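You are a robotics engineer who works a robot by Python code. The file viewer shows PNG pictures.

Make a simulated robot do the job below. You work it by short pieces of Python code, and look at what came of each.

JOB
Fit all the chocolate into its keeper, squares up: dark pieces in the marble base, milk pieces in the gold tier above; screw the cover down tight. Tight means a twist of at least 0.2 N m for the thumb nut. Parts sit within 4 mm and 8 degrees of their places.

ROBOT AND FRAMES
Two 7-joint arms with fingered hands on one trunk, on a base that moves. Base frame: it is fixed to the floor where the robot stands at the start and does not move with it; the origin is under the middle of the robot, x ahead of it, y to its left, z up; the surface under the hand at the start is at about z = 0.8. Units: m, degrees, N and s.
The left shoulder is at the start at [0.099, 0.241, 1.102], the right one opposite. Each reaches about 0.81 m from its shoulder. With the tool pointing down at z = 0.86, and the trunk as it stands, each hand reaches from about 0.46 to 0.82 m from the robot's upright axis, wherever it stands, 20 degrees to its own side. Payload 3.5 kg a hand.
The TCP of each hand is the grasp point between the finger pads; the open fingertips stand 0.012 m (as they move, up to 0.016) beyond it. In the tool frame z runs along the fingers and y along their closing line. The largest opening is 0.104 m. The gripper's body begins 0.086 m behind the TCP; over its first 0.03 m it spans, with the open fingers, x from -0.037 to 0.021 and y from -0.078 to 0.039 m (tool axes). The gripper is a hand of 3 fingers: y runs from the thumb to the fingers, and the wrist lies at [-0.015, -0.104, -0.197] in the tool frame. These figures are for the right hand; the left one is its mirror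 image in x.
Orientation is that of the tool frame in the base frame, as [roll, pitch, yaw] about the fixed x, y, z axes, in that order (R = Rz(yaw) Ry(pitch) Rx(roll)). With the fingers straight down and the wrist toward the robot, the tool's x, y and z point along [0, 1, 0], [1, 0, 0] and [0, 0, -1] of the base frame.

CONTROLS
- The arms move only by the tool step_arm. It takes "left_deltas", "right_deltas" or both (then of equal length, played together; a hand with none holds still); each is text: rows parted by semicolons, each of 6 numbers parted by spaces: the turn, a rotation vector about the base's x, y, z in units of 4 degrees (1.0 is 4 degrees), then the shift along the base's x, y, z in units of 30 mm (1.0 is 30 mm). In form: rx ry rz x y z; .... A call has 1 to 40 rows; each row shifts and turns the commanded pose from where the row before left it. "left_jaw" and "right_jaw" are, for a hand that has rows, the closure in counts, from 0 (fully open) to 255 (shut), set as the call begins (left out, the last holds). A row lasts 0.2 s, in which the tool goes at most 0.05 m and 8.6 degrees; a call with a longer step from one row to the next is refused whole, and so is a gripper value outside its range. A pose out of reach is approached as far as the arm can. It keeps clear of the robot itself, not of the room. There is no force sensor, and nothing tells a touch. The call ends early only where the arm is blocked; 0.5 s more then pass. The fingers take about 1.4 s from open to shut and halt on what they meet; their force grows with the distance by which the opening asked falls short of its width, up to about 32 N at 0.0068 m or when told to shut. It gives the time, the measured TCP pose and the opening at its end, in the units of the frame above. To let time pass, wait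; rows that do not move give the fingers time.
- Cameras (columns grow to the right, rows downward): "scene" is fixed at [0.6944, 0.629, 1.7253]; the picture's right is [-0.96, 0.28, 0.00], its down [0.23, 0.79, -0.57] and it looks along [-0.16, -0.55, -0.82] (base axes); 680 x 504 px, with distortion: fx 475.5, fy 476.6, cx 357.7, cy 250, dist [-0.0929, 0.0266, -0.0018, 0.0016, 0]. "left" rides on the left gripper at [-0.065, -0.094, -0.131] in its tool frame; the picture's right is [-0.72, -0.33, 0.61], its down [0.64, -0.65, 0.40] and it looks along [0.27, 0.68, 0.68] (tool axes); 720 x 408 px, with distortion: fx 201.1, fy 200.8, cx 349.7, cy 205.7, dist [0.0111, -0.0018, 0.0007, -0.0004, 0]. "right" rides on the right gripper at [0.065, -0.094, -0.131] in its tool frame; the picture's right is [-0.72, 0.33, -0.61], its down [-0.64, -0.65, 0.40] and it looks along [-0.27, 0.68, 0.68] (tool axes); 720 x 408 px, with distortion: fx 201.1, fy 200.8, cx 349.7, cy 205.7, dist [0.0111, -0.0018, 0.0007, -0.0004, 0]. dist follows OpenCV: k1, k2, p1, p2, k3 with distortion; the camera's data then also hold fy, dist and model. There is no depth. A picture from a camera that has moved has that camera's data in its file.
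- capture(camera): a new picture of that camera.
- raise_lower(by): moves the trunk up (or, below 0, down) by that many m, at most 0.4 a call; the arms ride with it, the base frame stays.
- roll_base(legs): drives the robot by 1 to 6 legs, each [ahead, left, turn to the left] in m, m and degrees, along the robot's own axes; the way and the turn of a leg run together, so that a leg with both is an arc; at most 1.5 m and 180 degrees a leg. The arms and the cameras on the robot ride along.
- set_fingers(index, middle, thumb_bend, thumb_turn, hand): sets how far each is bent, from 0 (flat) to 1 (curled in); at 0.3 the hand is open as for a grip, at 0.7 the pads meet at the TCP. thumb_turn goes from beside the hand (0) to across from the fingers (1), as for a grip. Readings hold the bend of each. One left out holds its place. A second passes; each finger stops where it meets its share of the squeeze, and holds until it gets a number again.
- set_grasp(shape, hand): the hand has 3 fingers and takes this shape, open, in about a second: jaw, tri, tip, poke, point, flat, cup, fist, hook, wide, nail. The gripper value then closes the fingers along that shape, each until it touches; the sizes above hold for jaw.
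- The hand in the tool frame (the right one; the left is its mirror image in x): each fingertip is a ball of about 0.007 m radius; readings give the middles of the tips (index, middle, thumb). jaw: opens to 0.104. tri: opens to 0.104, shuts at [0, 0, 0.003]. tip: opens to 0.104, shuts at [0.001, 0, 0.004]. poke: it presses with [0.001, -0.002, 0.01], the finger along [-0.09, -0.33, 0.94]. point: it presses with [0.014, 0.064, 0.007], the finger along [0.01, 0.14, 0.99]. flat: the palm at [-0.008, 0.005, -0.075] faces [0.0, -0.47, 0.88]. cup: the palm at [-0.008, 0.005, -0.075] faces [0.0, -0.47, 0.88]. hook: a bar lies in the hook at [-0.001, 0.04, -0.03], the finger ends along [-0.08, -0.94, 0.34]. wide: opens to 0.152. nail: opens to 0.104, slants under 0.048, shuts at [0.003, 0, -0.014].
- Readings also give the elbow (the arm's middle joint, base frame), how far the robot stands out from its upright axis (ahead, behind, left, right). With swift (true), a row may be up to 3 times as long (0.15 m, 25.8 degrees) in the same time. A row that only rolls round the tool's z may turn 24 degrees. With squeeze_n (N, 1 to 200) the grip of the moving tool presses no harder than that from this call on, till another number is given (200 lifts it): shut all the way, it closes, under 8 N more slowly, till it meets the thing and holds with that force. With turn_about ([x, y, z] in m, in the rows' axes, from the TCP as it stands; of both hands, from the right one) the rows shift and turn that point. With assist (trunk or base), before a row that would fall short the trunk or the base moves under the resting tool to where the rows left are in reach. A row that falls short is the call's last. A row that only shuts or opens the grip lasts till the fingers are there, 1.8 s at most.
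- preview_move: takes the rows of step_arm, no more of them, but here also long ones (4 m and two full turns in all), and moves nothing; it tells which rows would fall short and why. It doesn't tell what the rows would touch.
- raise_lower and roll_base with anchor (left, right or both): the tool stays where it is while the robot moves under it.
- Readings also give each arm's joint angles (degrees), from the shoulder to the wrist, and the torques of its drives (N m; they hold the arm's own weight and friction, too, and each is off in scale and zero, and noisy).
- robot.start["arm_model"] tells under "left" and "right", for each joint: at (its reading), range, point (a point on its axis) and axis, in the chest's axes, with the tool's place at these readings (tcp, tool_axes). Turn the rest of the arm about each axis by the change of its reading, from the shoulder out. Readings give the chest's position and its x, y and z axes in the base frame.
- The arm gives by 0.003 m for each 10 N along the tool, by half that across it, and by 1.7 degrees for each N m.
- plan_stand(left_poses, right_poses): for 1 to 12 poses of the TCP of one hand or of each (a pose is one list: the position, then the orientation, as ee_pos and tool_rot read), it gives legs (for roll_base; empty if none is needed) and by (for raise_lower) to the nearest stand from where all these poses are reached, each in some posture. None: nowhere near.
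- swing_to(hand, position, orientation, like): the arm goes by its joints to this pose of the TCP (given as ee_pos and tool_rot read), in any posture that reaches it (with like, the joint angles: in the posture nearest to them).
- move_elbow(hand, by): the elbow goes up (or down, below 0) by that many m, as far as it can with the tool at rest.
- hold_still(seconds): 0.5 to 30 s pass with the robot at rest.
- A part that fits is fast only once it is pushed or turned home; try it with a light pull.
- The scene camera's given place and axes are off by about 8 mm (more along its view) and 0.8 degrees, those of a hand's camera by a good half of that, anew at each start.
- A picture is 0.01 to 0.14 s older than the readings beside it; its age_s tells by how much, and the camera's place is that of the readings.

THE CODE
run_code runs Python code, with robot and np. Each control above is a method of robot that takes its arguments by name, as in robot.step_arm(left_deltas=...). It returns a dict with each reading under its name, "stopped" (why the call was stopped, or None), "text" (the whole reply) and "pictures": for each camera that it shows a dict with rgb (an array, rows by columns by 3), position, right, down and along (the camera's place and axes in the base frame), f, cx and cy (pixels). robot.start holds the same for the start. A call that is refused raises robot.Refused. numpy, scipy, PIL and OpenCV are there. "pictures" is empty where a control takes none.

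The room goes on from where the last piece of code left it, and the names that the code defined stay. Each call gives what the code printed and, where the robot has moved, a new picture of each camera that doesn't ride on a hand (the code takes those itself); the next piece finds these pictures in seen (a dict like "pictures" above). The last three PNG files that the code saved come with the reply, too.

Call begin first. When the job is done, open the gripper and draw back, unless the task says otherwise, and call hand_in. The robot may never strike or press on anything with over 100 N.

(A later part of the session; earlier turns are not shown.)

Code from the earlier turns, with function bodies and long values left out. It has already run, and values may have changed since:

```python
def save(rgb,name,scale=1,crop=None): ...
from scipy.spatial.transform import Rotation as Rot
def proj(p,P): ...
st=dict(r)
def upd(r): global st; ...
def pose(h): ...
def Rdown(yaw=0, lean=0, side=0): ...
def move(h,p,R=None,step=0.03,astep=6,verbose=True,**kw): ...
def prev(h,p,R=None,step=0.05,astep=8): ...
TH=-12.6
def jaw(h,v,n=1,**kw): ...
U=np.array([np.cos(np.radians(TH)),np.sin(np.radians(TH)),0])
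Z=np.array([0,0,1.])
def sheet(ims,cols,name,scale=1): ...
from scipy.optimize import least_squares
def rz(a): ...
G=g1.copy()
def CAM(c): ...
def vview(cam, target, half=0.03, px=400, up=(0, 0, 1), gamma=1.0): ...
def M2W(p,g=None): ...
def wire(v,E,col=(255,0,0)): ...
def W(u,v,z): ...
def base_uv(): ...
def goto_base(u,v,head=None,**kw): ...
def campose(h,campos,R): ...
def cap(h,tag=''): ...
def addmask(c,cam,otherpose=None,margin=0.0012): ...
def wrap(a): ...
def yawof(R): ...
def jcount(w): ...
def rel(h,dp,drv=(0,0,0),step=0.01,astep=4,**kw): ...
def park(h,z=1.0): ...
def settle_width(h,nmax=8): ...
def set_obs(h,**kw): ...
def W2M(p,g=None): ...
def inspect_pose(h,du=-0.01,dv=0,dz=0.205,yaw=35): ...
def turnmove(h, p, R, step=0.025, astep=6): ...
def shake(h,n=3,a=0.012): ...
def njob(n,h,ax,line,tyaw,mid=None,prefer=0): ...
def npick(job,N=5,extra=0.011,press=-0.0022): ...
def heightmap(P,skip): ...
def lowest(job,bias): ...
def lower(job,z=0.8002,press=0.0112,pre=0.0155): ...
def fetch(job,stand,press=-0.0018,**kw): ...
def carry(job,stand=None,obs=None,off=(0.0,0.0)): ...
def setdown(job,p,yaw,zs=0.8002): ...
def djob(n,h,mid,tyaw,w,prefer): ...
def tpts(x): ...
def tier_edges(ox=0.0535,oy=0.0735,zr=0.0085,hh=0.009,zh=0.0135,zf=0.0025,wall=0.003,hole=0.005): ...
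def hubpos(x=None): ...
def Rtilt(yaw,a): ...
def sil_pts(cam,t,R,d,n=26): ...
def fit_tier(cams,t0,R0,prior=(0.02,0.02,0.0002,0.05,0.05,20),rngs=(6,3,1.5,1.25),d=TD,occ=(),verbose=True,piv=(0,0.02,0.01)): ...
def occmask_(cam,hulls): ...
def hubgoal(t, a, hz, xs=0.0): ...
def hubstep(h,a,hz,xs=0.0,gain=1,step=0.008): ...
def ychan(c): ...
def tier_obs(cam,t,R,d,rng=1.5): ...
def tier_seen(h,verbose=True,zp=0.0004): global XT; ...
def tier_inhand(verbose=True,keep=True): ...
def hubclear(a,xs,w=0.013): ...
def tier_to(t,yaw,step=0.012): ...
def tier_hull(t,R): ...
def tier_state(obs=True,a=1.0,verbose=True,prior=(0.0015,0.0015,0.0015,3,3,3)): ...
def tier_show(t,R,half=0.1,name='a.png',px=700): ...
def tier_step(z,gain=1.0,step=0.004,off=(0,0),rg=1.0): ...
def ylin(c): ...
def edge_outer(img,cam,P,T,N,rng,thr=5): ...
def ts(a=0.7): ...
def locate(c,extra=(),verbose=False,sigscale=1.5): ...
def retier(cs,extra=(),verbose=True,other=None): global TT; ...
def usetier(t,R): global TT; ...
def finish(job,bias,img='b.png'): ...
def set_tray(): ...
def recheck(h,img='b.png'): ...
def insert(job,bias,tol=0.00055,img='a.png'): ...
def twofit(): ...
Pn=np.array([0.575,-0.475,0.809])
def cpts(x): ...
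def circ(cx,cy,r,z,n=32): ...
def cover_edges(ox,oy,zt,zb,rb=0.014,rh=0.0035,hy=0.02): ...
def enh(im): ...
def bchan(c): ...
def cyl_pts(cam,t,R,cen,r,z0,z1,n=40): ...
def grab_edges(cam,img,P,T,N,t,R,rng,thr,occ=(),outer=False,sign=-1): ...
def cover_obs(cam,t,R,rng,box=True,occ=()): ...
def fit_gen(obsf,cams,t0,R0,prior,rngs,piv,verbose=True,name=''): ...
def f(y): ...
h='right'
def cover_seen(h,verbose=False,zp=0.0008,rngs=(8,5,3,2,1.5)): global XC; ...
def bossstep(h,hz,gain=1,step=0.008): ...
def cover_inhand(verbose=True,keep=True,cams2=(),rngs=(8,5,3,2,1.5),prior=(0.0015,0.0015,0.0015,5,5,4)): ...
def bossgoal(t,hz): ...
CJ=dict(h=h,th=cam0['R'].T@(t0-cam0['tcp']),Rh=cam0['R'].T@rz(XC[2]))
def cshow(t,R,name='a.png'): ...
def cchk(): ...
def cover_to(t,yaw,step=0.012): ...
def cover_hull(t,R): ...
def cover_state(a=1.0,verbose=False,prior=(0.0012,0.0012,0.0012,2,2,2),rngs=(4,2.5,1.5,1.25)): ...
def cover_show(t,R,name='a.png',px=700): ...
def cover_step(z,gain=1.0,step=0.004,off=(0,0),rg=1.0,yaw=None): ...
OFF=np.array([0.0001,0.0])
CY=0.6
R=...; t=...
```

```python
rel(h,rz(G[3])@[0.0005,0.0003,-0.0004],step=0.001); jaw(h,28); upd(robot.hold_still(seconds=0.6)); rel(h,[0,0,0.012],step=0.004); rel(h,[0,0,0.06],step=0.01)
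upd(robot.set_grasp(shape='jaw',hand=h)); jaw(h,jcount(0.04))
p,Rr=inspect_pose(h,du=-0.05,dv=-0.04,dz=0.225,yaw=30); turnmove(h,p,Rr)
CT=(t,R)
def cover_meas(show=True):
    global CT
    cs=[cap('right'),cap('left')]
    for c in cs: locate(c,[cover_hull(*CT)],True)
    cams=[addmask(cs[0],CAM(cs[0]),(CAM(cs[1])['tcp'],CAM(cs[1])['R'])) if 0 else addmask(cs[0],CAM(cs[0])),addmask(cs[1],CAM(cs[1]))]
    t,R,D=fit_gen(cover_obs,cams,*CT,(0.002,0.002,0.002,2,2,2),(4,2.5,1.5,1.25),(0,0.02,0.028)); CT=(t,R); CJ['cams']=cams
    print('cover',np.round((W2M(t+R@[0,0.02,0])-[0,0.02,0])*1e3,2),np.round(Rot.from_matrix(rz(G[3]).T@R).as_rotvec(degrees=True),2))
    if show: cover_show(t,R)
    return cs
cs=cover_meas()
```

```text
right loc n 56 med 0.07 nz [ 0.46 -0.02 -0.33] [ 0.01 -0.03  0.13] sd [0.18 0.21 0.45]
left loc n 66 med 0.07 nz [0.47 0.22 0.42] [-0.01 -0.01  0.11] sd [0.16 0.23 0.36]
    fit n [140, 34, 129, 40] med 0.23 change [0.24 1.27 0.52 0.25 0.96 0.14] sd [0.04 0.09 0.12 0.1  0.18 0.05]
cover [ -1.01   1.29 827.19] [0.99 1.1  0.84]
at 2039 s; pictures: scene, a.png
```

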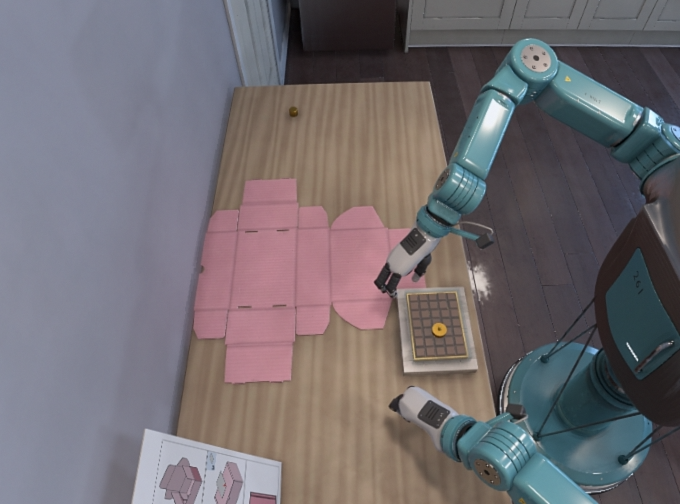

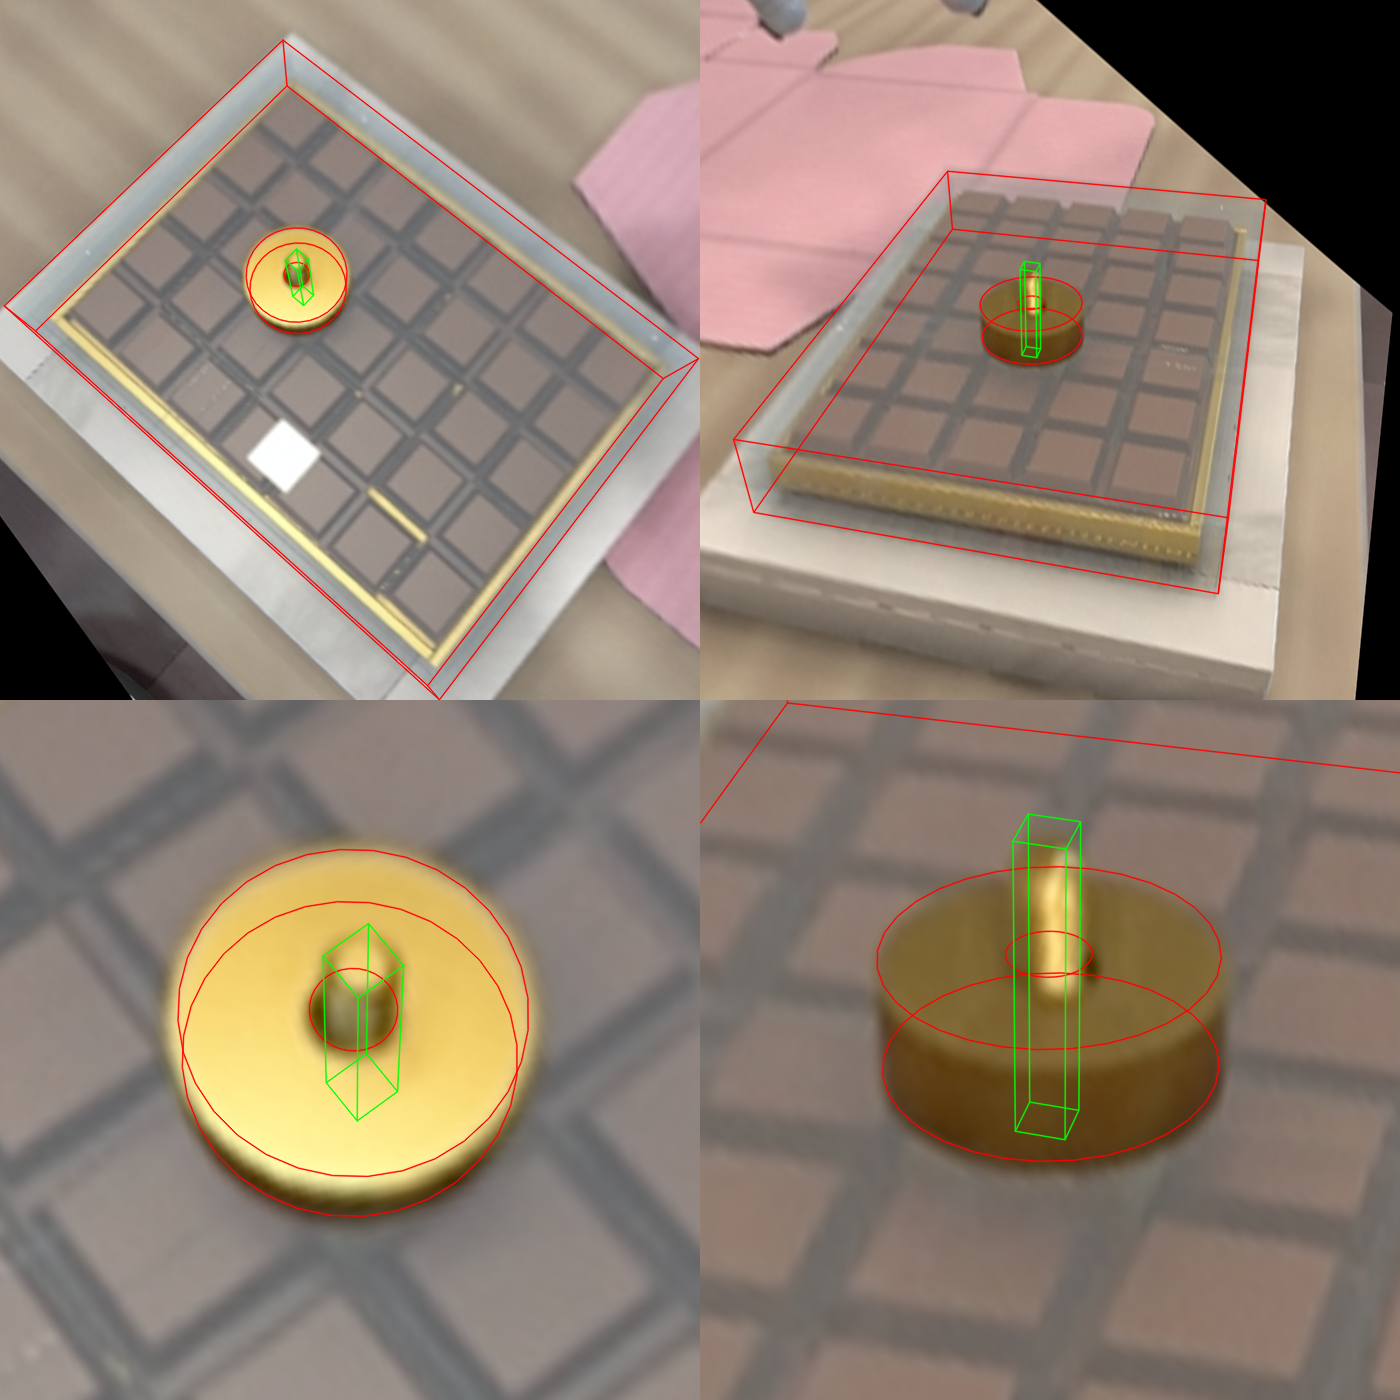

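```python
park('left'); park('right'); goto_base(-0.06,-0.2)
h='right'; upd(robot.set_grasp(shape='tri',hand=h)); jaw(h,jcount(0.025),squeeze_n=10); upd(robot.hold_still(seconds=0.5)); print('tri',st['right_fingertips'],st['right_width'])
upd(robot.set_grasp(shape='jaw',hand=h)); jaw(h,jcount(0.025)); upd(robot.hold_still(seconds=0.5)); print('jaw',st['right_fingertips'],st['right_width'])
jaw(h,jcount(0.06)); NP=[]
for (u,v,z,yaw,lean,side) in [(0.72,-0.39,0.86,0,0,0),(0.71,-0.37,0.83,0,20,0),(0.70,-0.39,0.835,45,25,0),(0.73,-0.34,0.85,30,0,0)]:
    p=W(u,v,z); R=Rdown(TH+yaw,lean,side); t=prev(h,p,R)
    if 'every row' not in t: print('skip',u,v,yaw,t[:120]); continue
    p0=pose(h)[0]; move(h,[p0[0],p0[1],max(p0[2],0.865)],None,verbose=False); move(h,[p[0],p[1],0.87],R,verbose=False); move(h,p,R,verbose=False,step=0.012); NP.append(cap(h,'nut'))
move(h,pose(h)[0]+0.04*Z,None,verbose=False)
sheet([vview(CAM(c),Pn,0.025,500,gamma=0.7)['rgb'] for c in NP],2,'a.png')
```

```text
left at [0.5212 0.5589 0.9989] err mm [-2.1  2.5 -1.1] deg [ 0.08 -0.27  0.1 ]
right at [0.4208 0.0853 0.9968] err mm [ 2.2 -2.6 -3.2] deg [ 0.2  -0.09  0.1 ]
base [-0.0641 -0.1842] -12.6
tri [[0.0081, 0.0191, 0.0037], [-0.0082, 0.0195, 0.0039], [0.0005, -0.021, 0.0035]] 0.0236
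jaw [[0.0057, 0.0199, 0.004], [-0.0106, 0.0203, 0.0036], [0.0011, -0.0204, 0.0022]] 0.024
skip 0.72 -0.39 0 right hand would fall short: row 6 (row 6: the arm is stretched; short by 0.003 m and 0.0 degrees; another posture of th
right at [ 0.6128 -0.5163  0.8731] err mm [ 0.6 -0.3  3.1] deg [ 0.07  0.29 -0.  ]
skip 0.73 -0.34 30 right hand would fall short: row 2, 3, 4 (row 2: joint 3 at its end (1 is at the shoulder); short by 0.003 m and 1.0 deg
at 2065 s; pictures: scene, a.png
```

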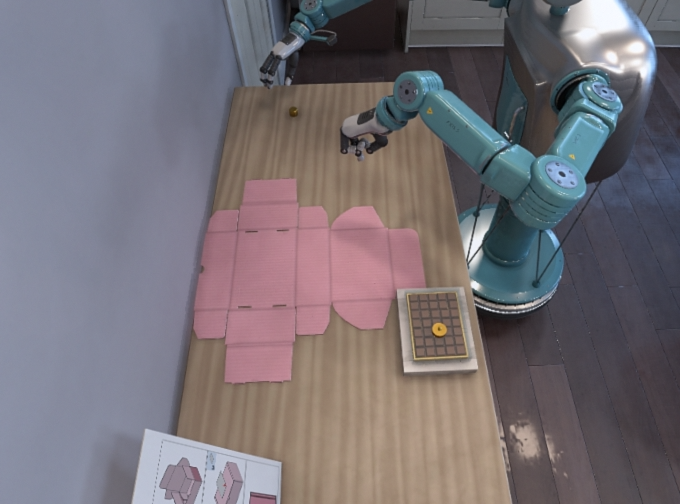

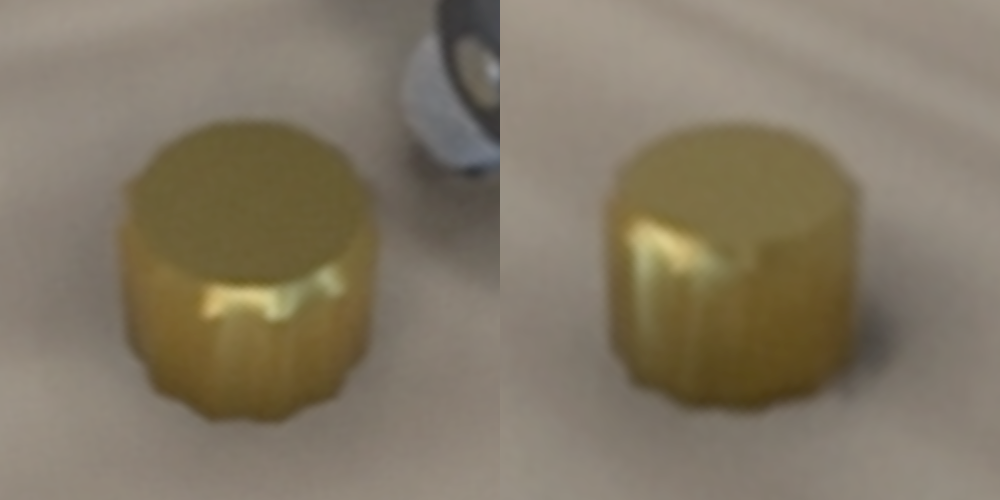

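```python
ND=dict(r=0.0125,h=0.0195)
def nut_obs(cam,t,R,rng,occ=()):
    if 'ych' not in cam: cam['ych']=ylin(cam)
    P,T,N=cyl_pts(cam,t,R,[0,0],ND['r'],0.0,ND['h'],n=48); top=P[:,2]>0.005; P[top,:2]*=0.93
    cp=R.T@(cam['position']-t); d=cp-P; fc=(d*N).sum(1)/np.linalg.norm(d,axis=1); keep=abs(fc)>0.12
    # the two upright sides
    az=np.arctan2(cp[1],cp[0]); da=np.arccos(ND['r']/np.hypot(cp[0],cp[1])); Ps=[];Ts=[];Ns=[]
    for a in(az+da,az-da):
        for z in np.linspace(0.003,0.016,8): n=np.array([np.cos(a),np.sin(a),0]); Ps.append(n*ND['r']+z*Z); Ts.append(Z); Ns.append(n)
    P,T,N=np.vstack([P[keep],Ps]),np.vstack([T[keep],Ts]),np.vstack([N[keep],Ns])
    o=grab_edges(cam,cam['ych'],P,T,N,t,R,rng,4,occ,outer=True)
    return [o+('nut',)] if o else []
XN=np.array([0.575,-0.475,0.8002])
cams=[addmask(c,CAM(c)) for c in NP]
for cm in cams: print(fit_gen(nut_obs,[cm],XN,np.eye(3),(0.02,0.02,0.0005,0.01,0.01,0.01),(6,4,2,1.5),(0,0,0.01))[0])
t,R,D=fit_gen(nut_obs,cams,XN,np.eye(3),(0.02,0.02,0.0005,0.01,0.01,0.01),(6,4,2,1.5),(0,0,0.01)); XN=np.r_[t[:2],0.8002]
NE=np.vstack([circ(0,0,0.0125,0),circ(0,0,0.0125*0.93,0.0195)])
upd(robot.set_grasp(shape='tri',hand=h)); jaw(h,jcount(0.042),squeeze_n=10)
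NY=TH+15
def nut_seen(verbose=False):
    global XN
    c=cap(h,'nut'); cam=addmask(c,CAM(c)); t,R,D=fit_gen(nut_obs,[cam],XN,np.eye(3),(0.02,0.02,0.0003,0.01,0.01,0.01),(6,4,2,1.5),(0,0,0.01),verbose); XN=np.r_[t[:2],0.8002]; return c,cam,t
def nutstep(hz,gain=1,step=0.008,look=True):
    c,cam,t=nut_seen() if look else (None,CAM(cap(h)),XN); R=Rdown(NY); p=XN+hz*Z-R@[0.0003,0.0003,0.0035]; dp=p-cam['tcp']; dr=Rot.from_matrix(R@cam['R'].T).as_rotvec(degrees=True)
    print('  to go',np.round(R.T@dp*1e3,1),np.round(dr,1),XN)
    if gain: rel(h,dp*gain,dr*gain,step=step)
    return dp,c,cam,t
p=XN+0.06*Z; print(prev(h,XN+0.012*Z,Rdown(NY))[:80]); move(h,p,Rdown(NY),verbose=False)
nutstep(0.045); nutstep(0.032); c,cam,t=nut_seen(True)
sheet([wire(vview(cm,XN+0.01*Z,0.03,500,gamma=0.7),NE+XN)['rgb'] for cm in cams+[cam]],3,'a.png')
```

```text
fit n [39] med 0.16 change [-1.19  1.11 -0.1  -0.   -0.    0.  ] sd [0.29 0.22 0.47 0.01 0.01 0.01]
[ 0.5738 -0.4739  0.8001]
    fit n [38] med 0.22 change [-1.62  1.26 -0.15  0.   -0.    0.  ] sd [0.54 0.37 0.49 0.01 0.01 0.01]
[ 0.5734 -0.4737  0.8001]
    fit n [41, 37] med 0.26 change [-1.31  1.2  -0.14  0.   -0.    0.  ] sd [0.17 0.12 0.24 0.01 0.01 0.01]
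right hand would fall short: row 5 (row 5: joint 5, 7 at its end (1 is at the sh
right at [ 0.5749 -0.4791  0.8592] err mm [ 1.2 -5.3 -1. ] deg [ 0.58 -1.37  1.99]
  to go [ 4.2 -1.2 10.9] [-0.5  1.4 -2. ] [ 0.5739 -0.4752  0.8002]
  to go [ 3.9 -1.9 19. ] [-0.7  0.5 -2. ] [ 0.5739 -0.4747  0.8002]
    fit n [43] med 0.40 change [ 0.32 -1.27 -0.04 -0.   -0.    0.  ] sd [0.3  0.27 0.3  0.01 0.01 0.01]
at 2073 s; pictures: scene, a.png
```

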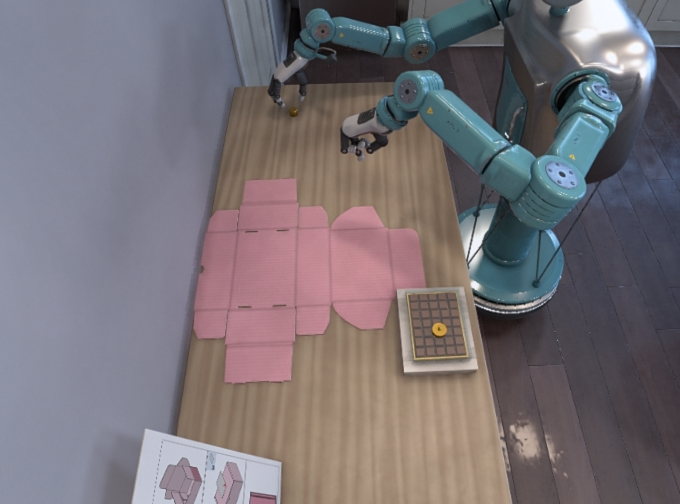

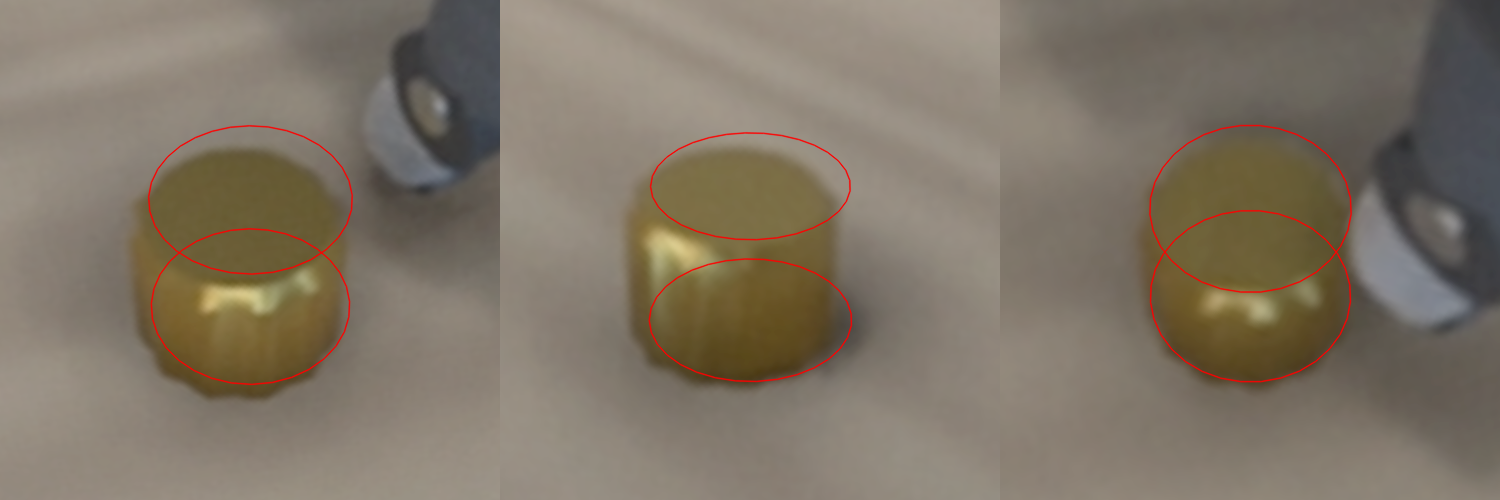

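```python
print([k for k in st]); print(st.get('right_joints'),st['right_elbow'])
am=robot.start['arm_model']['right']; print(am if len(repr(am))<2500 else list(am))
rel(h,[0,0,0.05],step=0.012)
o=upd(robot.move_elbow(hand='right',by=0.15)); print(o['text'][:300]); print(st.get('right_joints'),st['right_elbow']); print(prev(h,XN+0.012*Z,Rdown(NY))[:200])
```

```text
['stopped', 'text', 'clock', 'left_ee_pos', 'left_tool_rot', 'left_width', 'left_shape', 'left_bend', 'left_fingertips', 'left_joint angles', 'left_joint torques', 'left_elbow', 'right_ee_pos', 'right_tool_rot', 'right_width', 'right_shape', 'right_bend', 'right_fingertips', 'right_joint angles', 'right_joint torques', 'right_elbow', 'trunk travel left (down, up)', 'robot x, y, heading', 'stands out', 'chest position', 'chest axes', 'pictures', "right joints allow a turn about the tool's z of", "left joints allow a turn about the tool's z of", 'left hand out of reach, approached as far as the arm can', 'stopped in leg 1', 'right hand out of reach, approached as far as the arm can']
None [0.2028, -0.4808, 0.964]
{'at': [113.58, 16.03, -58.71, 99.22, 66.5, -115.16, 70.79], 'range': [[-66.0, 170.0], [-23.0, 147.0], [-147.0, 147.0], [2.0, 144.0], [-164.0, 164.0], [-115.0, 115.0], [-172.0, 172.0]], 'point': [[0.02, -0.1735, 0.0], [0.02, -0.2405, 0.0], [0.0997, -0.2655, 0.0348], [0.2859, -0.3002, 0.1323], [0.2991, -0.2281, 0.1905], [0.274, -0.0663, 0.2855], [0.316, -0.0663, 0.25]], 'axis': [[0.0, -1.0, 0.0], [0.4, 0.0, -0.9165], [0.8809, -0.2761, 0.3844], [-0.4732, -0.4992, 0.7258], [-0.1327, 0.8549, 0.5015], [0.61, -0.3284, 0.7212], [0.7635, 0.0, -0.6458]], 'slides': [False, False, False, False, False, False, False], 'tcp': [0.4195, -0.0512, 0.1162], 'tool_axes': [[-0.0005, 1.0, -0.0006], [0.9752, 0.0006, 0.2211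], [0.2211, -0.0005, -0.9752]]}
clock: 2074.5
left_ee_pos: [0.4902, -0.0545, 0.9983]
left_tool_rot: [-179.9, -0.1, 62.3]
left_width: 0.0
left_shape: poke
left_bend: [0.71, 0.93, 1.0, 1.0]
left_fingertips: [[-0.0019, 0.0014, 0.0031], [0.0081, -0.0042, -0.0463], [-0.0065, -0.0032, -0.0413]]
left_joint angles: [115.9, 58.5, -89.2, 11
None [0.2112, -0.485, 0.9901]
right hand would fall short: row 1 (row 1: joint 5, 7 at its end (1 is at the shoulder); short by 0.011 m and 1.0 degrees; another posture of the arm reaches the last pose; with assist the robot looks
at 2075 s; pictures: scene
```

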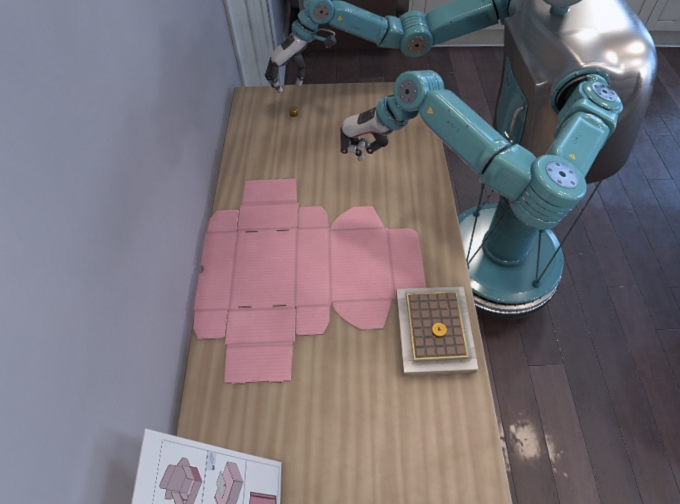

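```python
print(st['right_joint angles'],st['left_joint angles'],st["right joints allow a turn about the tool's z of"])
b=base_uv(); p=W(b[0]+0.60,b[1]-0.22,1.03); R=Rdown(TH+15); print(prev(h,p,R)[:200]); move(h,p,R)
print(st['right_joint angles'],st['right_elbow'])
L=st['left_joint angles']
```

```text
[74.5, 1.4, -9.9, 56.9, -163.6, 81.0, 172.8] [115.9, 58.5, -89.2, 111.6, 77.4, -70.1, 41.2] [0.0, -30.0]
right hand would fall short: row 1, 3 (row 1: joint 5, 7 at its end (1 is at the shoulder); short by 0.025 m and 1.0 degrees; another posture of the arm reaches the last pose; with assist the robot lo
right at [ 0.5561 -0.4858  0.9174] err mm [ 121.3   26.1 -112.6] deg [ 0.84 -0.55  2.6 ]
[72.6, 2.9, -9.4, 65.3, -162.6, 87.2, 173.2] [0.2062, -0.4913, 0.9799]
at 2075 s; pictures: scene
```

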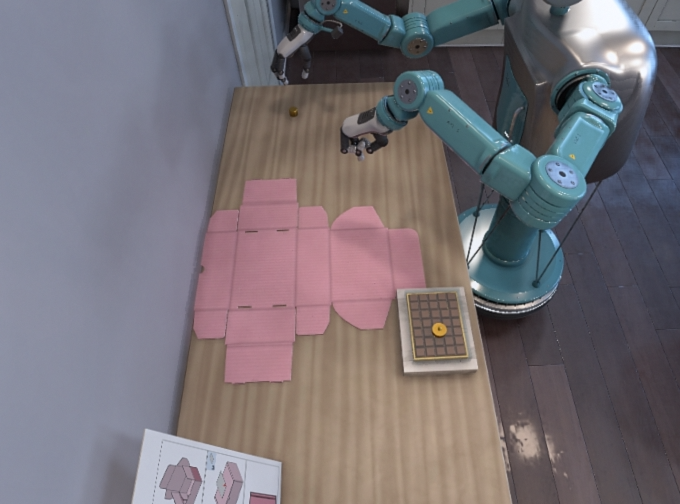

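```python
goto_base(-0.22,-0.184)
p0,R0=pose(h); found=[]
for yw in(15,35,55,-5,-25):
    for ln in(0,20,40):
        for du in(0,0.04):
            p=p0+0.12*Z+du*U; R=Rdown(TH+yw,ln)
            if 'every row' in prev(h,p,R,step=0.02,astep=5): found.append((yw,ln,du))
print(found)
```

```text
base [-0.226  -0.1815] -12.1
[(15, 0, 0.04), (15, 20, 0.04), (15, 40, 0), (15, 40, 0.04), (35, 0, 0), (35, 20, 0), (35, 20, 0.04), (35, 40, 0), (35, 40, 0.04), (55, 0, 0), (55, 20, 0), (55, 20, 0.04), (55, 40, 0), (55, 40, 0.04)]
at 2077 s; pictures: scene
```

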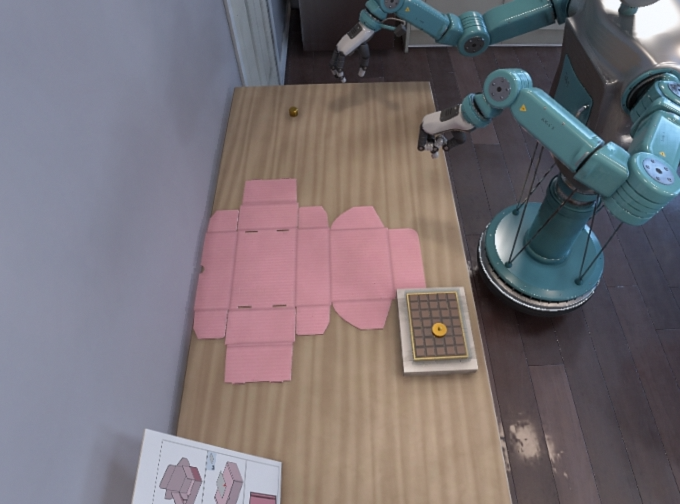

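```python
move(h,p0+0.12*Z,Rdown(TH+35),step=0.02,astep=5)
b=base_uv(); p=W(b[0]+0.58,b[1]-0.24,1.03); R=Rdown(TH+15)
o=upd(robot.swing_to(hand='right',position=[float(x) for x in p],orientation=[float(x) for x in Rot.from_matrix(R).as_euler('xyz',degrees=True)],like=[115.9,58.5,-89.2,111.6,77.4,-70.1,41.2]))
print(o['stopped'],pose(h)[0],p,st['right_joint angles'],st['right_elbow'])
```

```text
right at [ 0.4006 -0.4501  1.0368] err mm [-1.2  0.4 -1.1] deg [ 0.04 -0.09  0.1 ]
None [ 0.2568 -0.4907  1.0298] [ 0.256  -0.4915  1.03  ] [117.1, 55.2, -84.8, 103.3, 81.0, -73.8, 35.5] [-0.0784, -0.6518, 1.1511]
at 2084 s; pictures: scene
```

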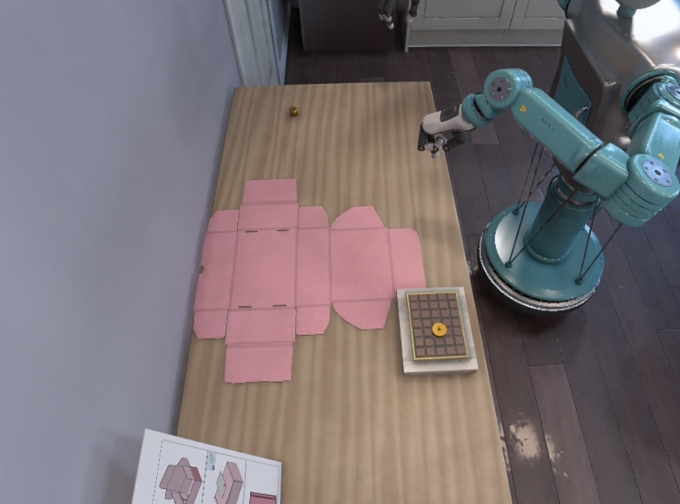

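```python
ND.update(h=0.0186,r=0.0126); NE=np.vstack([circ(0,0,0.0126,0),circ(0,0,0.0126*0.93,0.0186)])
goto_base(-0.03,-0.17)
p=XN+0.07*Z; t=prev(h,XN+0.012*Z,Rdown(NY)); print(t[:80])
if 'every row' in t:
    move(h,p,Rdown(NY),verbose=False); print(st['right_joint angles'])
    nutstep(0.05); nutstep(0.036); c,cam,t=nut_seen(True)
    save(wire(vview(cam,XN+0.01*Z,0.04,600,gamma=0.7),NE+XN)['rgb'],'a.png')
```

```text
base [-0.0368 -0.1735] -13.0
every row is in reach
right fingertips at the last pose, as now bent (base frame
[99.0, 29.7, -90.0, 70.1, 69.3, -54.3, 31.5]
  to go [ 0.2 -1.3 18.2] [-0.1  0.  -0. ] [ 0.5729 -0.4749  0.8002]
  to go [ 0.7  0.9 12.8] [-0.1  0.  -0. ] [ 0.573  -0.4744  0.8002]
    fit n [46] med 0.45 change [-0.08 -0.1  -0.07 -0.   -0.    0.  ] sd [0.35 0.24 0.3  0.01 0.01 0.01]
at 2090 s; pictures: scene, a.png
```

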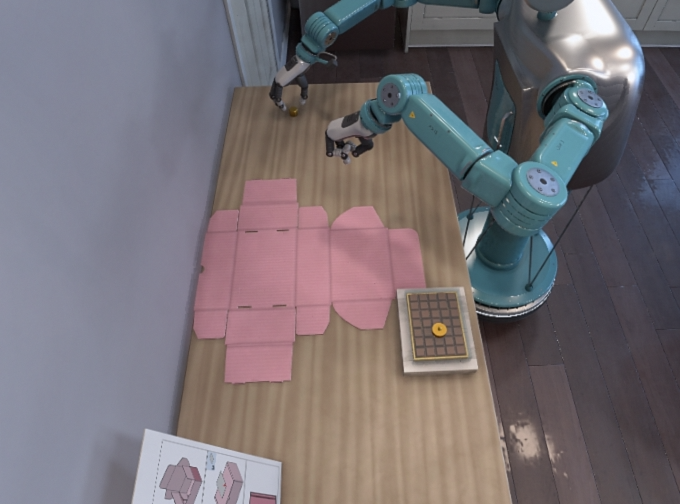

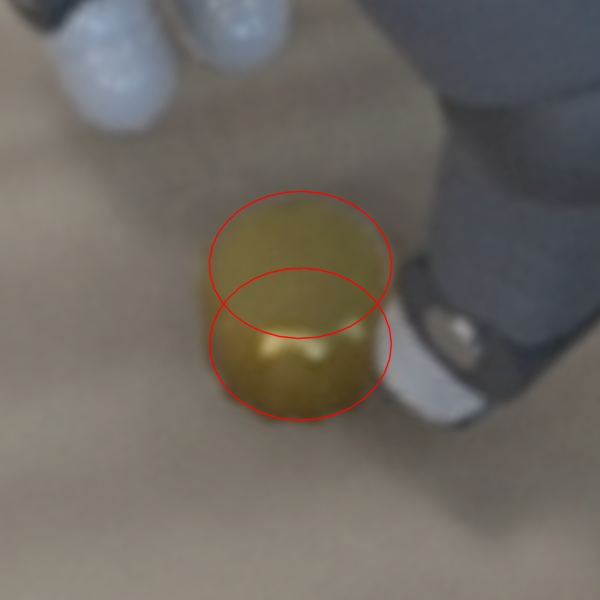

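```python
XN=XN+np.array([-0.0002,0.0005,0])
nutstep(0.016,look=False,step=0.006)
for it in range(4):
    dp,c,cam,t=nutstep(0.0092,gain=0,look=False)
    if abs(dp[:2]).max()<0.0012 and abs(dp[2])<0.0009: break
    nutstep(0.0092,gain=0.85,step=0.003,look=False)
jaw(h,255,squeeze_n=10); upd(robot.hold_still(seconds=0.8)); print(settle_width(h),st['right_fingertips'])
c0=cap(h,'nut'); cam=CAM(c0); NJ=dict(h=h,th=cam['R'].T@(XN-cam['tcp']),Rh=cam['R'].T); print(NJ['th'])
rel(h,[0,0,0.010],step=0.003); shake(h,2,0.008); upd(robot.hold_still(seconds=4)); c1=cap(h,'nut'); print(st['right_width'],st['right_fingertips'])
Rl=Rdown(TH-45,25); pl=campose('left',W(0.60,-0.17,0.90),Rl); tt=prev('left',pl,Rl); print(tt[:100],pl)
if 'every row' in tt and pl[2]>0.825: move('left',pl,Rl,verbose=False)
c2=cap('left')
ims=[]
for c in(c0,c1,c2):
    cm=CAM(c); cr=CAM(c0 if c is c0 else c1); t=cr['tcp']+cr['R']@NJ['th']; R=cr['R']@NJ['Rh']; ims.append(wire(vview(cm,t+0.012*Z,0.035,500,gamma=0.7),NE@R.T+t)['rgb'])
sheet(ims,3,'a.png')
```

```text
to go [ 0.6 -0.4 19.9] [-0.1 -0.  -0.1] [ 0.5727 -0.474   0.8002]
  to go [-0.1 -0.1  7.2] [-0.1 -0.1 -0. ] [ 0.5727 -0.474   0.8002]
  to go [-0.1 -0.1  7.2] [-0.1 -0.1 -0. ] [ 0.5727 -0.474   0.8002]
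  to go [-0.7 -0.2  0.9] [-0.1 -0.  -0. ] [ 0.5727 -0.474   0.8002]
0.014 [[0.0102, 0.0119, 0.0052], [-0.0091, 0.0157, 0.0042], [0.0006, -0.0182, 0.0037]]
[-0.0003  0.0003  0.0137]
0.0157 [[0.0075, 0.0121, 0.0052], [-0.0089, 0.0151, 0.0026], [0.0006, -0.0182, 0.0037]]
left hand would fall short: row 9 (row 9: the arm is stretched; short by 0.026 m and 3.0 degrees; th [ 0.6787 -0.3806  0.821 ]
at 2103 s; pictures: scene, a.png
```

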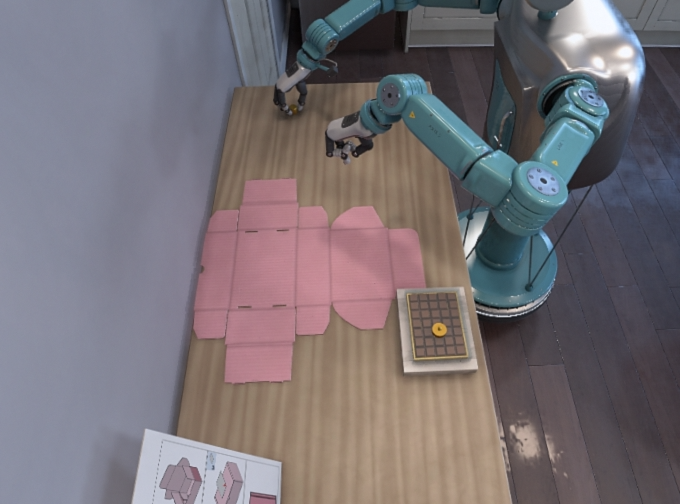

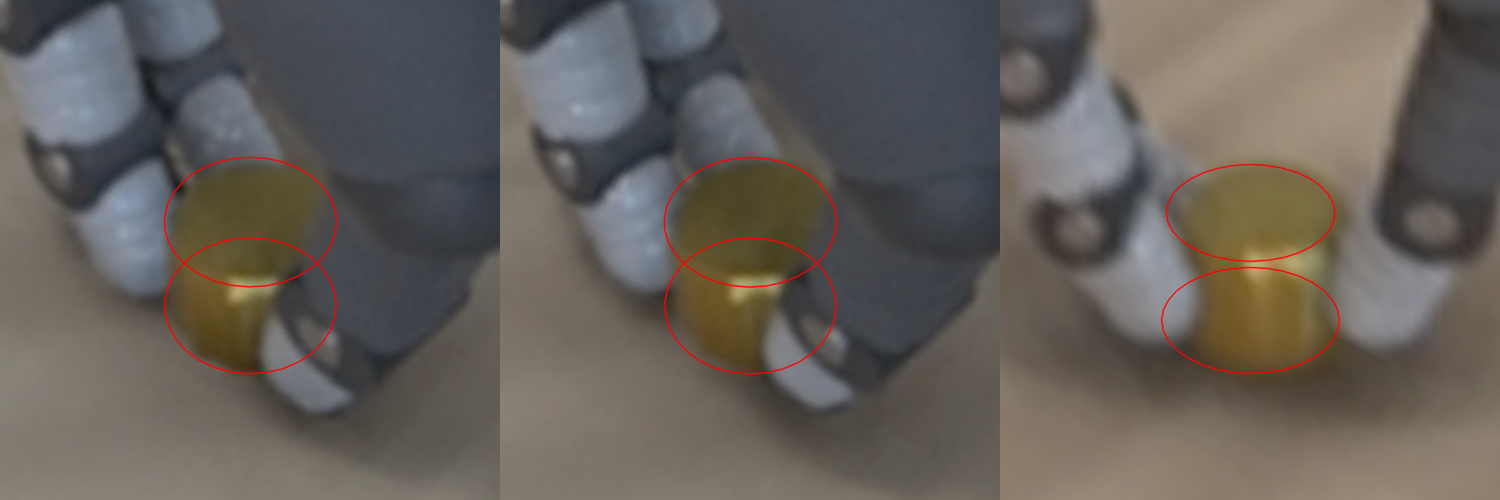

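```python
p,R=pose(h); move(h,[p[0],p[1],0.87],None,step=0.012,verbose=False); b=base_uv(); turnmove(h,W(b[0]+0.58,b[1]-0.14,0.905),Rdown(TH+10),step=0.02)
goto_base(-0.19,0.44); print(st['right_width'])
set_obs('left',du=-0.02,dv=0.17,dz=0.135,yaw=50,lean=25)
ROD=M2W([0,0.02,0])
def nut_goal(z,yaw,off=(0,0)):
    Rn=rz(yaw-yawof(Rdown(0)@NJ['Rh']@Rdown(0))) if 0 else None
    R=Rdown(yaw); a=R@NJ['Rh'][:,2]; v=np.cross(a,Z); R=Rot.from_rotvec(v).as_matrix()@R
    return M2W([off[0],0.02+off[1],z])-R@NJ['th'],R
p,R=nut_goal(0.888,TH+10); turnmove(h,p,R,step=0.015)
def nut_state(a=0.7,obs=True,verbose=False,prior=(0.002,0.002,0.0015,3,3,0.01),rngs=(4,3,2,1.5)):
    c1=cap(h,'nut'); ex=[cover_hull(*CT)]; locate(c1,ex,verbose); cam=addmask(c1,CAM(c1),margin=0.0005); t=cam['tcp']+cam['R']@NJ['th']; R=cam['R']@NJ['Rh']; cams=[cam]
    if obs:
        c2=cap('left','nut'); locate(c2,ex,verbose); cams.append(addmask(c2,CAM(c2),(cam['tcp'],cam['R']),margin=0.0005))
        if a:
            t,R,D=fit_gen(nut_obs,cams,t,R,prior,rngs,(0,0,0.01),verbose)
            NJ['th']=(1-a)*NJ['th']+a*cam['R'].T@(t-cam['tcp']); NJ['Rh']=Rot.from_matrix([NJ['Rh'],cam['R'].T@R]).mean([1-a,a]).as_matrix()
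    NJ['cam']=cam; NJ['cams']=cams; e=W2M(t)-[0,0.02,0]; ax=rz(G[3]).T@R[:,2]
    print('  nut',np.round(e*1e3,2),'lean',np.round(np.degrees(ax[:2]),1),'yaw %.1f'%wrap(yawof(cam['R'])-TH),'w',st['right_width'],'th',np.round(NJ['th']*1e3,1),'loc',c1['loc'] and c1['loc']['n'])
    return t,R,e
def nut_show(t,R,name='a.png',px=700,half=0.03):
    ims=[]
    for cam in NJ['cams']:
        v=vview(cam,t+0.003*Z,half,px,gamma=0.7); wire(v,NE@R.T+t); wire(v,M2W(np.array([[[0,0.02,0.86],[0,0.02,0.872]]]).reshape(-1,3)).reshape(-1,2,3),(0,255,0)); ims.append(v['rgb'])
    sheet(ims,2,name)
t,R,e=nut_state(1,verbose=True); nut_show(t,R)
```

```text
base [-0.193   0.4335] -13.1
0.0132
right loc n 62 med 0.07 nz [ 1.02  0.04 -0.34] [-0.   -0.02  0.06] sd [0.14 0.15 0.35]
left loc n 31 med 0.08 nz [ 1.06 -0.05 -0.42] [ 0.   -0.01  0.09] sd [0.21 0.24 0.31]
    fit n [7, 20] med 0.21 change [ 0.14 -1.8  -0.25  0.3   1.76  0.  ] sd [0.24 0.42 0.27 1.44 2.14 0.01]
  nut [  3.46  -2.06 885.59] lean [2.  0.1] yaw 10.0 w 0.0145 th [-2.1  0.  14. ] loc 62
at 2115 s; pictures: scene, a.png
```

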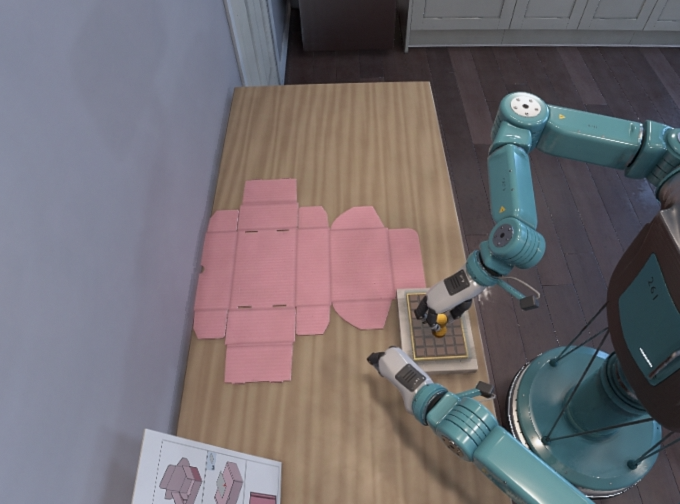

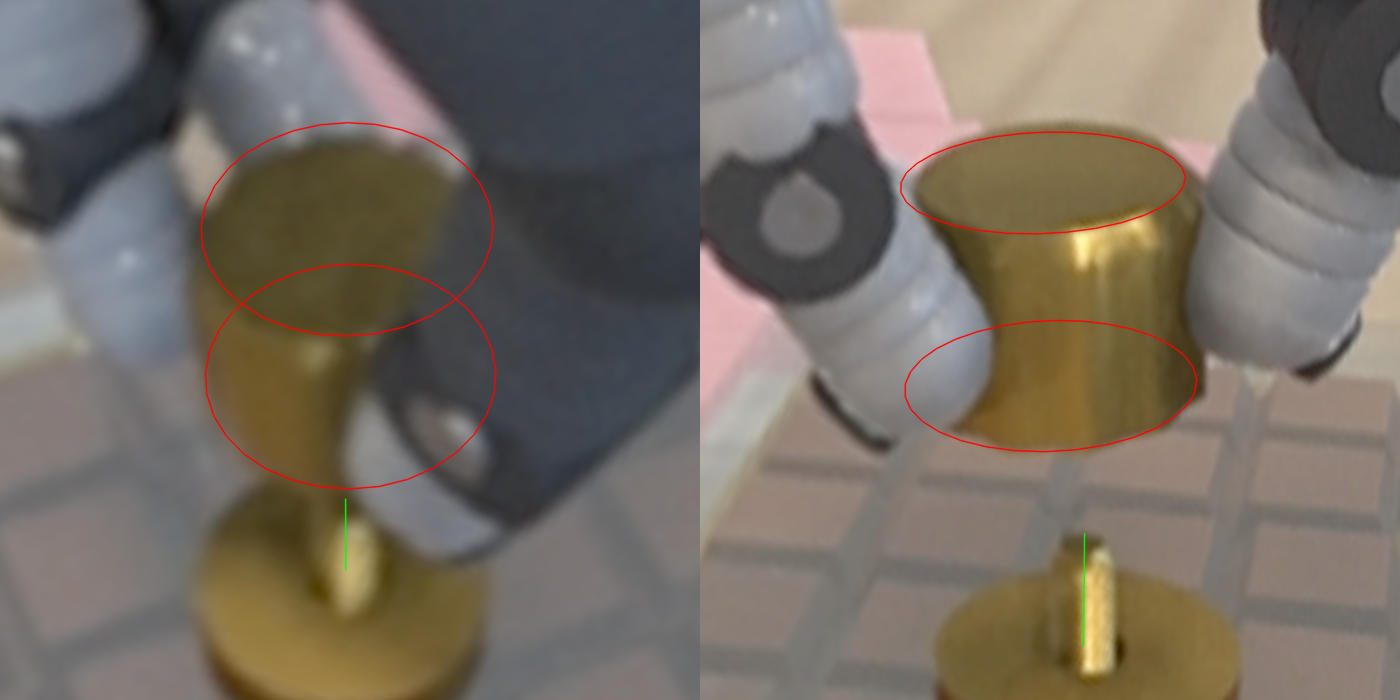

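```python
VN=[vview(cam,t+0.003*Z,0.03,700,gamma=0.7) for cam in NJ['cams']]
pts={'top':[(0,365,139),(0,300,148),(0,240,180),(0,212,235),(0,250,312),(0,330,335),(0,430,155),(1,218,187),(1,485,177),(1,355,122),(1,340,233),(1,270,139),(1,440,135),(1,265,223),(1,430,217)],
     'bot':[(1,345,451),(1,280,440),(1,420,440),(1,470,415),(0,280,472),(0,240,445)],
     'side':[(1,503,230),(1,504,380),(0,190,270),(0,200,370)]}
a_=np.linspace(0,2*np.pi,720); CS=np.c_[np.cos(a_),np.sin(a_),0*a_]
def nmodel(x):
    R=Rot.from_rotvec([x[3],x[4],0],degrees=True).as_matrix(); return t+x[:3]*1e-3,R
def f(x):
    tt,R=nmodel(x); rt,hh,r=x[5:8]*1e-3; out=[]
    for k,L in pts.items():
        for i,a,b in L:
            if k=='side':
                cp=R.T@(VN[i]['position']-tt); az=np.arctan2(cp[1],cp[0]); da=np.arccos(r/np.hypot(*cp[:2])); P=np.array([[r*np.cos(q),r*np.sin(q),z] for q in(az+da,az-da) for z in np.linspace(-0.005,0.025,400)])
            else: P=CS*rt+hh*Z if k=='top' else CS*r
            out.append(np.linalg.norm(proj(VN[i],P@R.T+tt)-[a,b],axis=1).min()/3)
    return np.r_[out,x[3]/4,x[4]/4,(x[5]-11.3)/1,(x[6]-19)/1,(x[7]-12.7)/0.4]
so=least_squares(f,[0,0,0,0,0,11.3,19,12.7],diff_step=None,jac='3-point',x_scale=1,method='trf',max_nfev=60) 
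from scipy.optimize import minimize
so2=minimize(lambda x:(f(x)**2).sum(),so.x,method='Powell'); x=so2.x; print(np.round(x,2),so2.fun)
tn,Rn=nmodel(x); NE=np.vstack([circ(0,0,x[7]*1e-3,0),circ(0,0,x[5]*1e-3,x[6]*1e-3)])
print(np.round((W2M(tn)-[0,0.02,0])*1e3,2),np.round(np.degrees((rz(G[3]).T@Rn[:,2])[:2]),1)); cam=NJ['cam']; print(cam['R'].T@(tn-cam['tcp']),cam['R'].T@(tn+Rn[:,2]*0.01-cam['tcp']))
sheet([wire(v,NE@Rn.T+tn)['rgb'] for v in VN],2,'a.png')
```

```text
[-0.82 -0.03  0.95 -3.03  2.31 10.58 18.29 12.51] 30.626033381684376
[  2.67  -2.28 886.54] [1.5 3.5]
[-0.0021 -0.0008  0.013 ] [-0.0016 -0.0005  0.003 ]
at 2115 s; pictures: a.png
```

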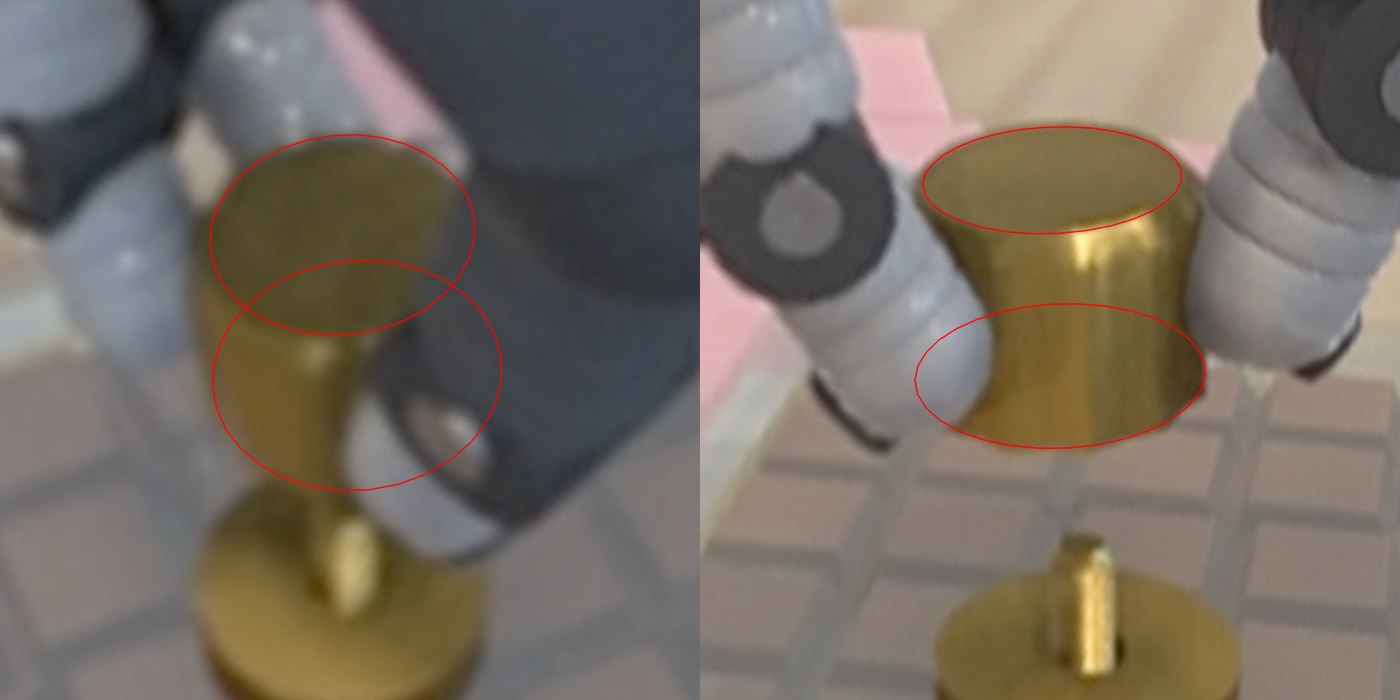

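```python
ND.update(h=0.0183,r=0.0125)
cam=NJ['cam']; NJ['th']=np.array([-0.0018,-0.0007,0.013]); a=cam['R'].T@(0.5*Rn[:,2]+0.5*Z); a/=np.linalg.norm(a); R0=np.diag([1,-1,-1.]); NJ['Rh']=Rot.from_rotvec(np.cross(R0[:,2],a)).as_matrix()@R0
NYAW=TH+12
def nut_step(z,gain=1.0,step=0.003,off=(0,0),yaw=None):
    cam=NJ['cam']; p,R=nut_goal(z,NYAW if yaw is None else yaw,off)
    return rel(h,(p-cam['tcp'])*gain,Rot.from_matrix(R@cam['R'].T).as_rotvec(degrees=True)*gain,step=step)
nut_state(0,obs=False); nut_step(0.876); t,R,e=nut_state(0,obs=False)
for it in range(8):
    nut_step(0.8735,0.8,step=0.002); t,R,e=nut_state(0,obs=False)
    if abs(e[:2]).max()<0.00045: break
t,R,e=nut_state(0); nut_show(t,R)
```

```text
nut [  2.71  -1.92 886.56] lean [0.8 1.8] yaw 10.0 w 0.0145 th [-1.8 -0.7 13. ] loc 62
  nut [ -1.77  -1.01 875.94] lean [-0.5  0.2] yaw 12.0 w 0.0141 th [-1.8 -0.7 13. ] loc 60
  nut [ -0.71   0.56 874.56] lean [ 0.1 -0.3] yaw 12.0 w 0.0155 th [-1.8 -0.7 13. ] loc 58
  nut [ -0.67   0.4  873.09] lean [0.1 0.2] yaw 12.0 w 0.0156 th [-1.8 -0.7 13. ] loc 58
  nut [  0.01   0.44 873.93] lean [0.1 0.2] yaw 12.0 w 0.0156 th [-1.8 -0.7 13. ] loc 58
  nut [  0.02   0.44 873.94] lean [0.1 0.2] yaw 12.0 w 0.0156 th [-1.8 -0.7 13. ] loc 58
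at 2118 s; pictures: scene, a.png
```

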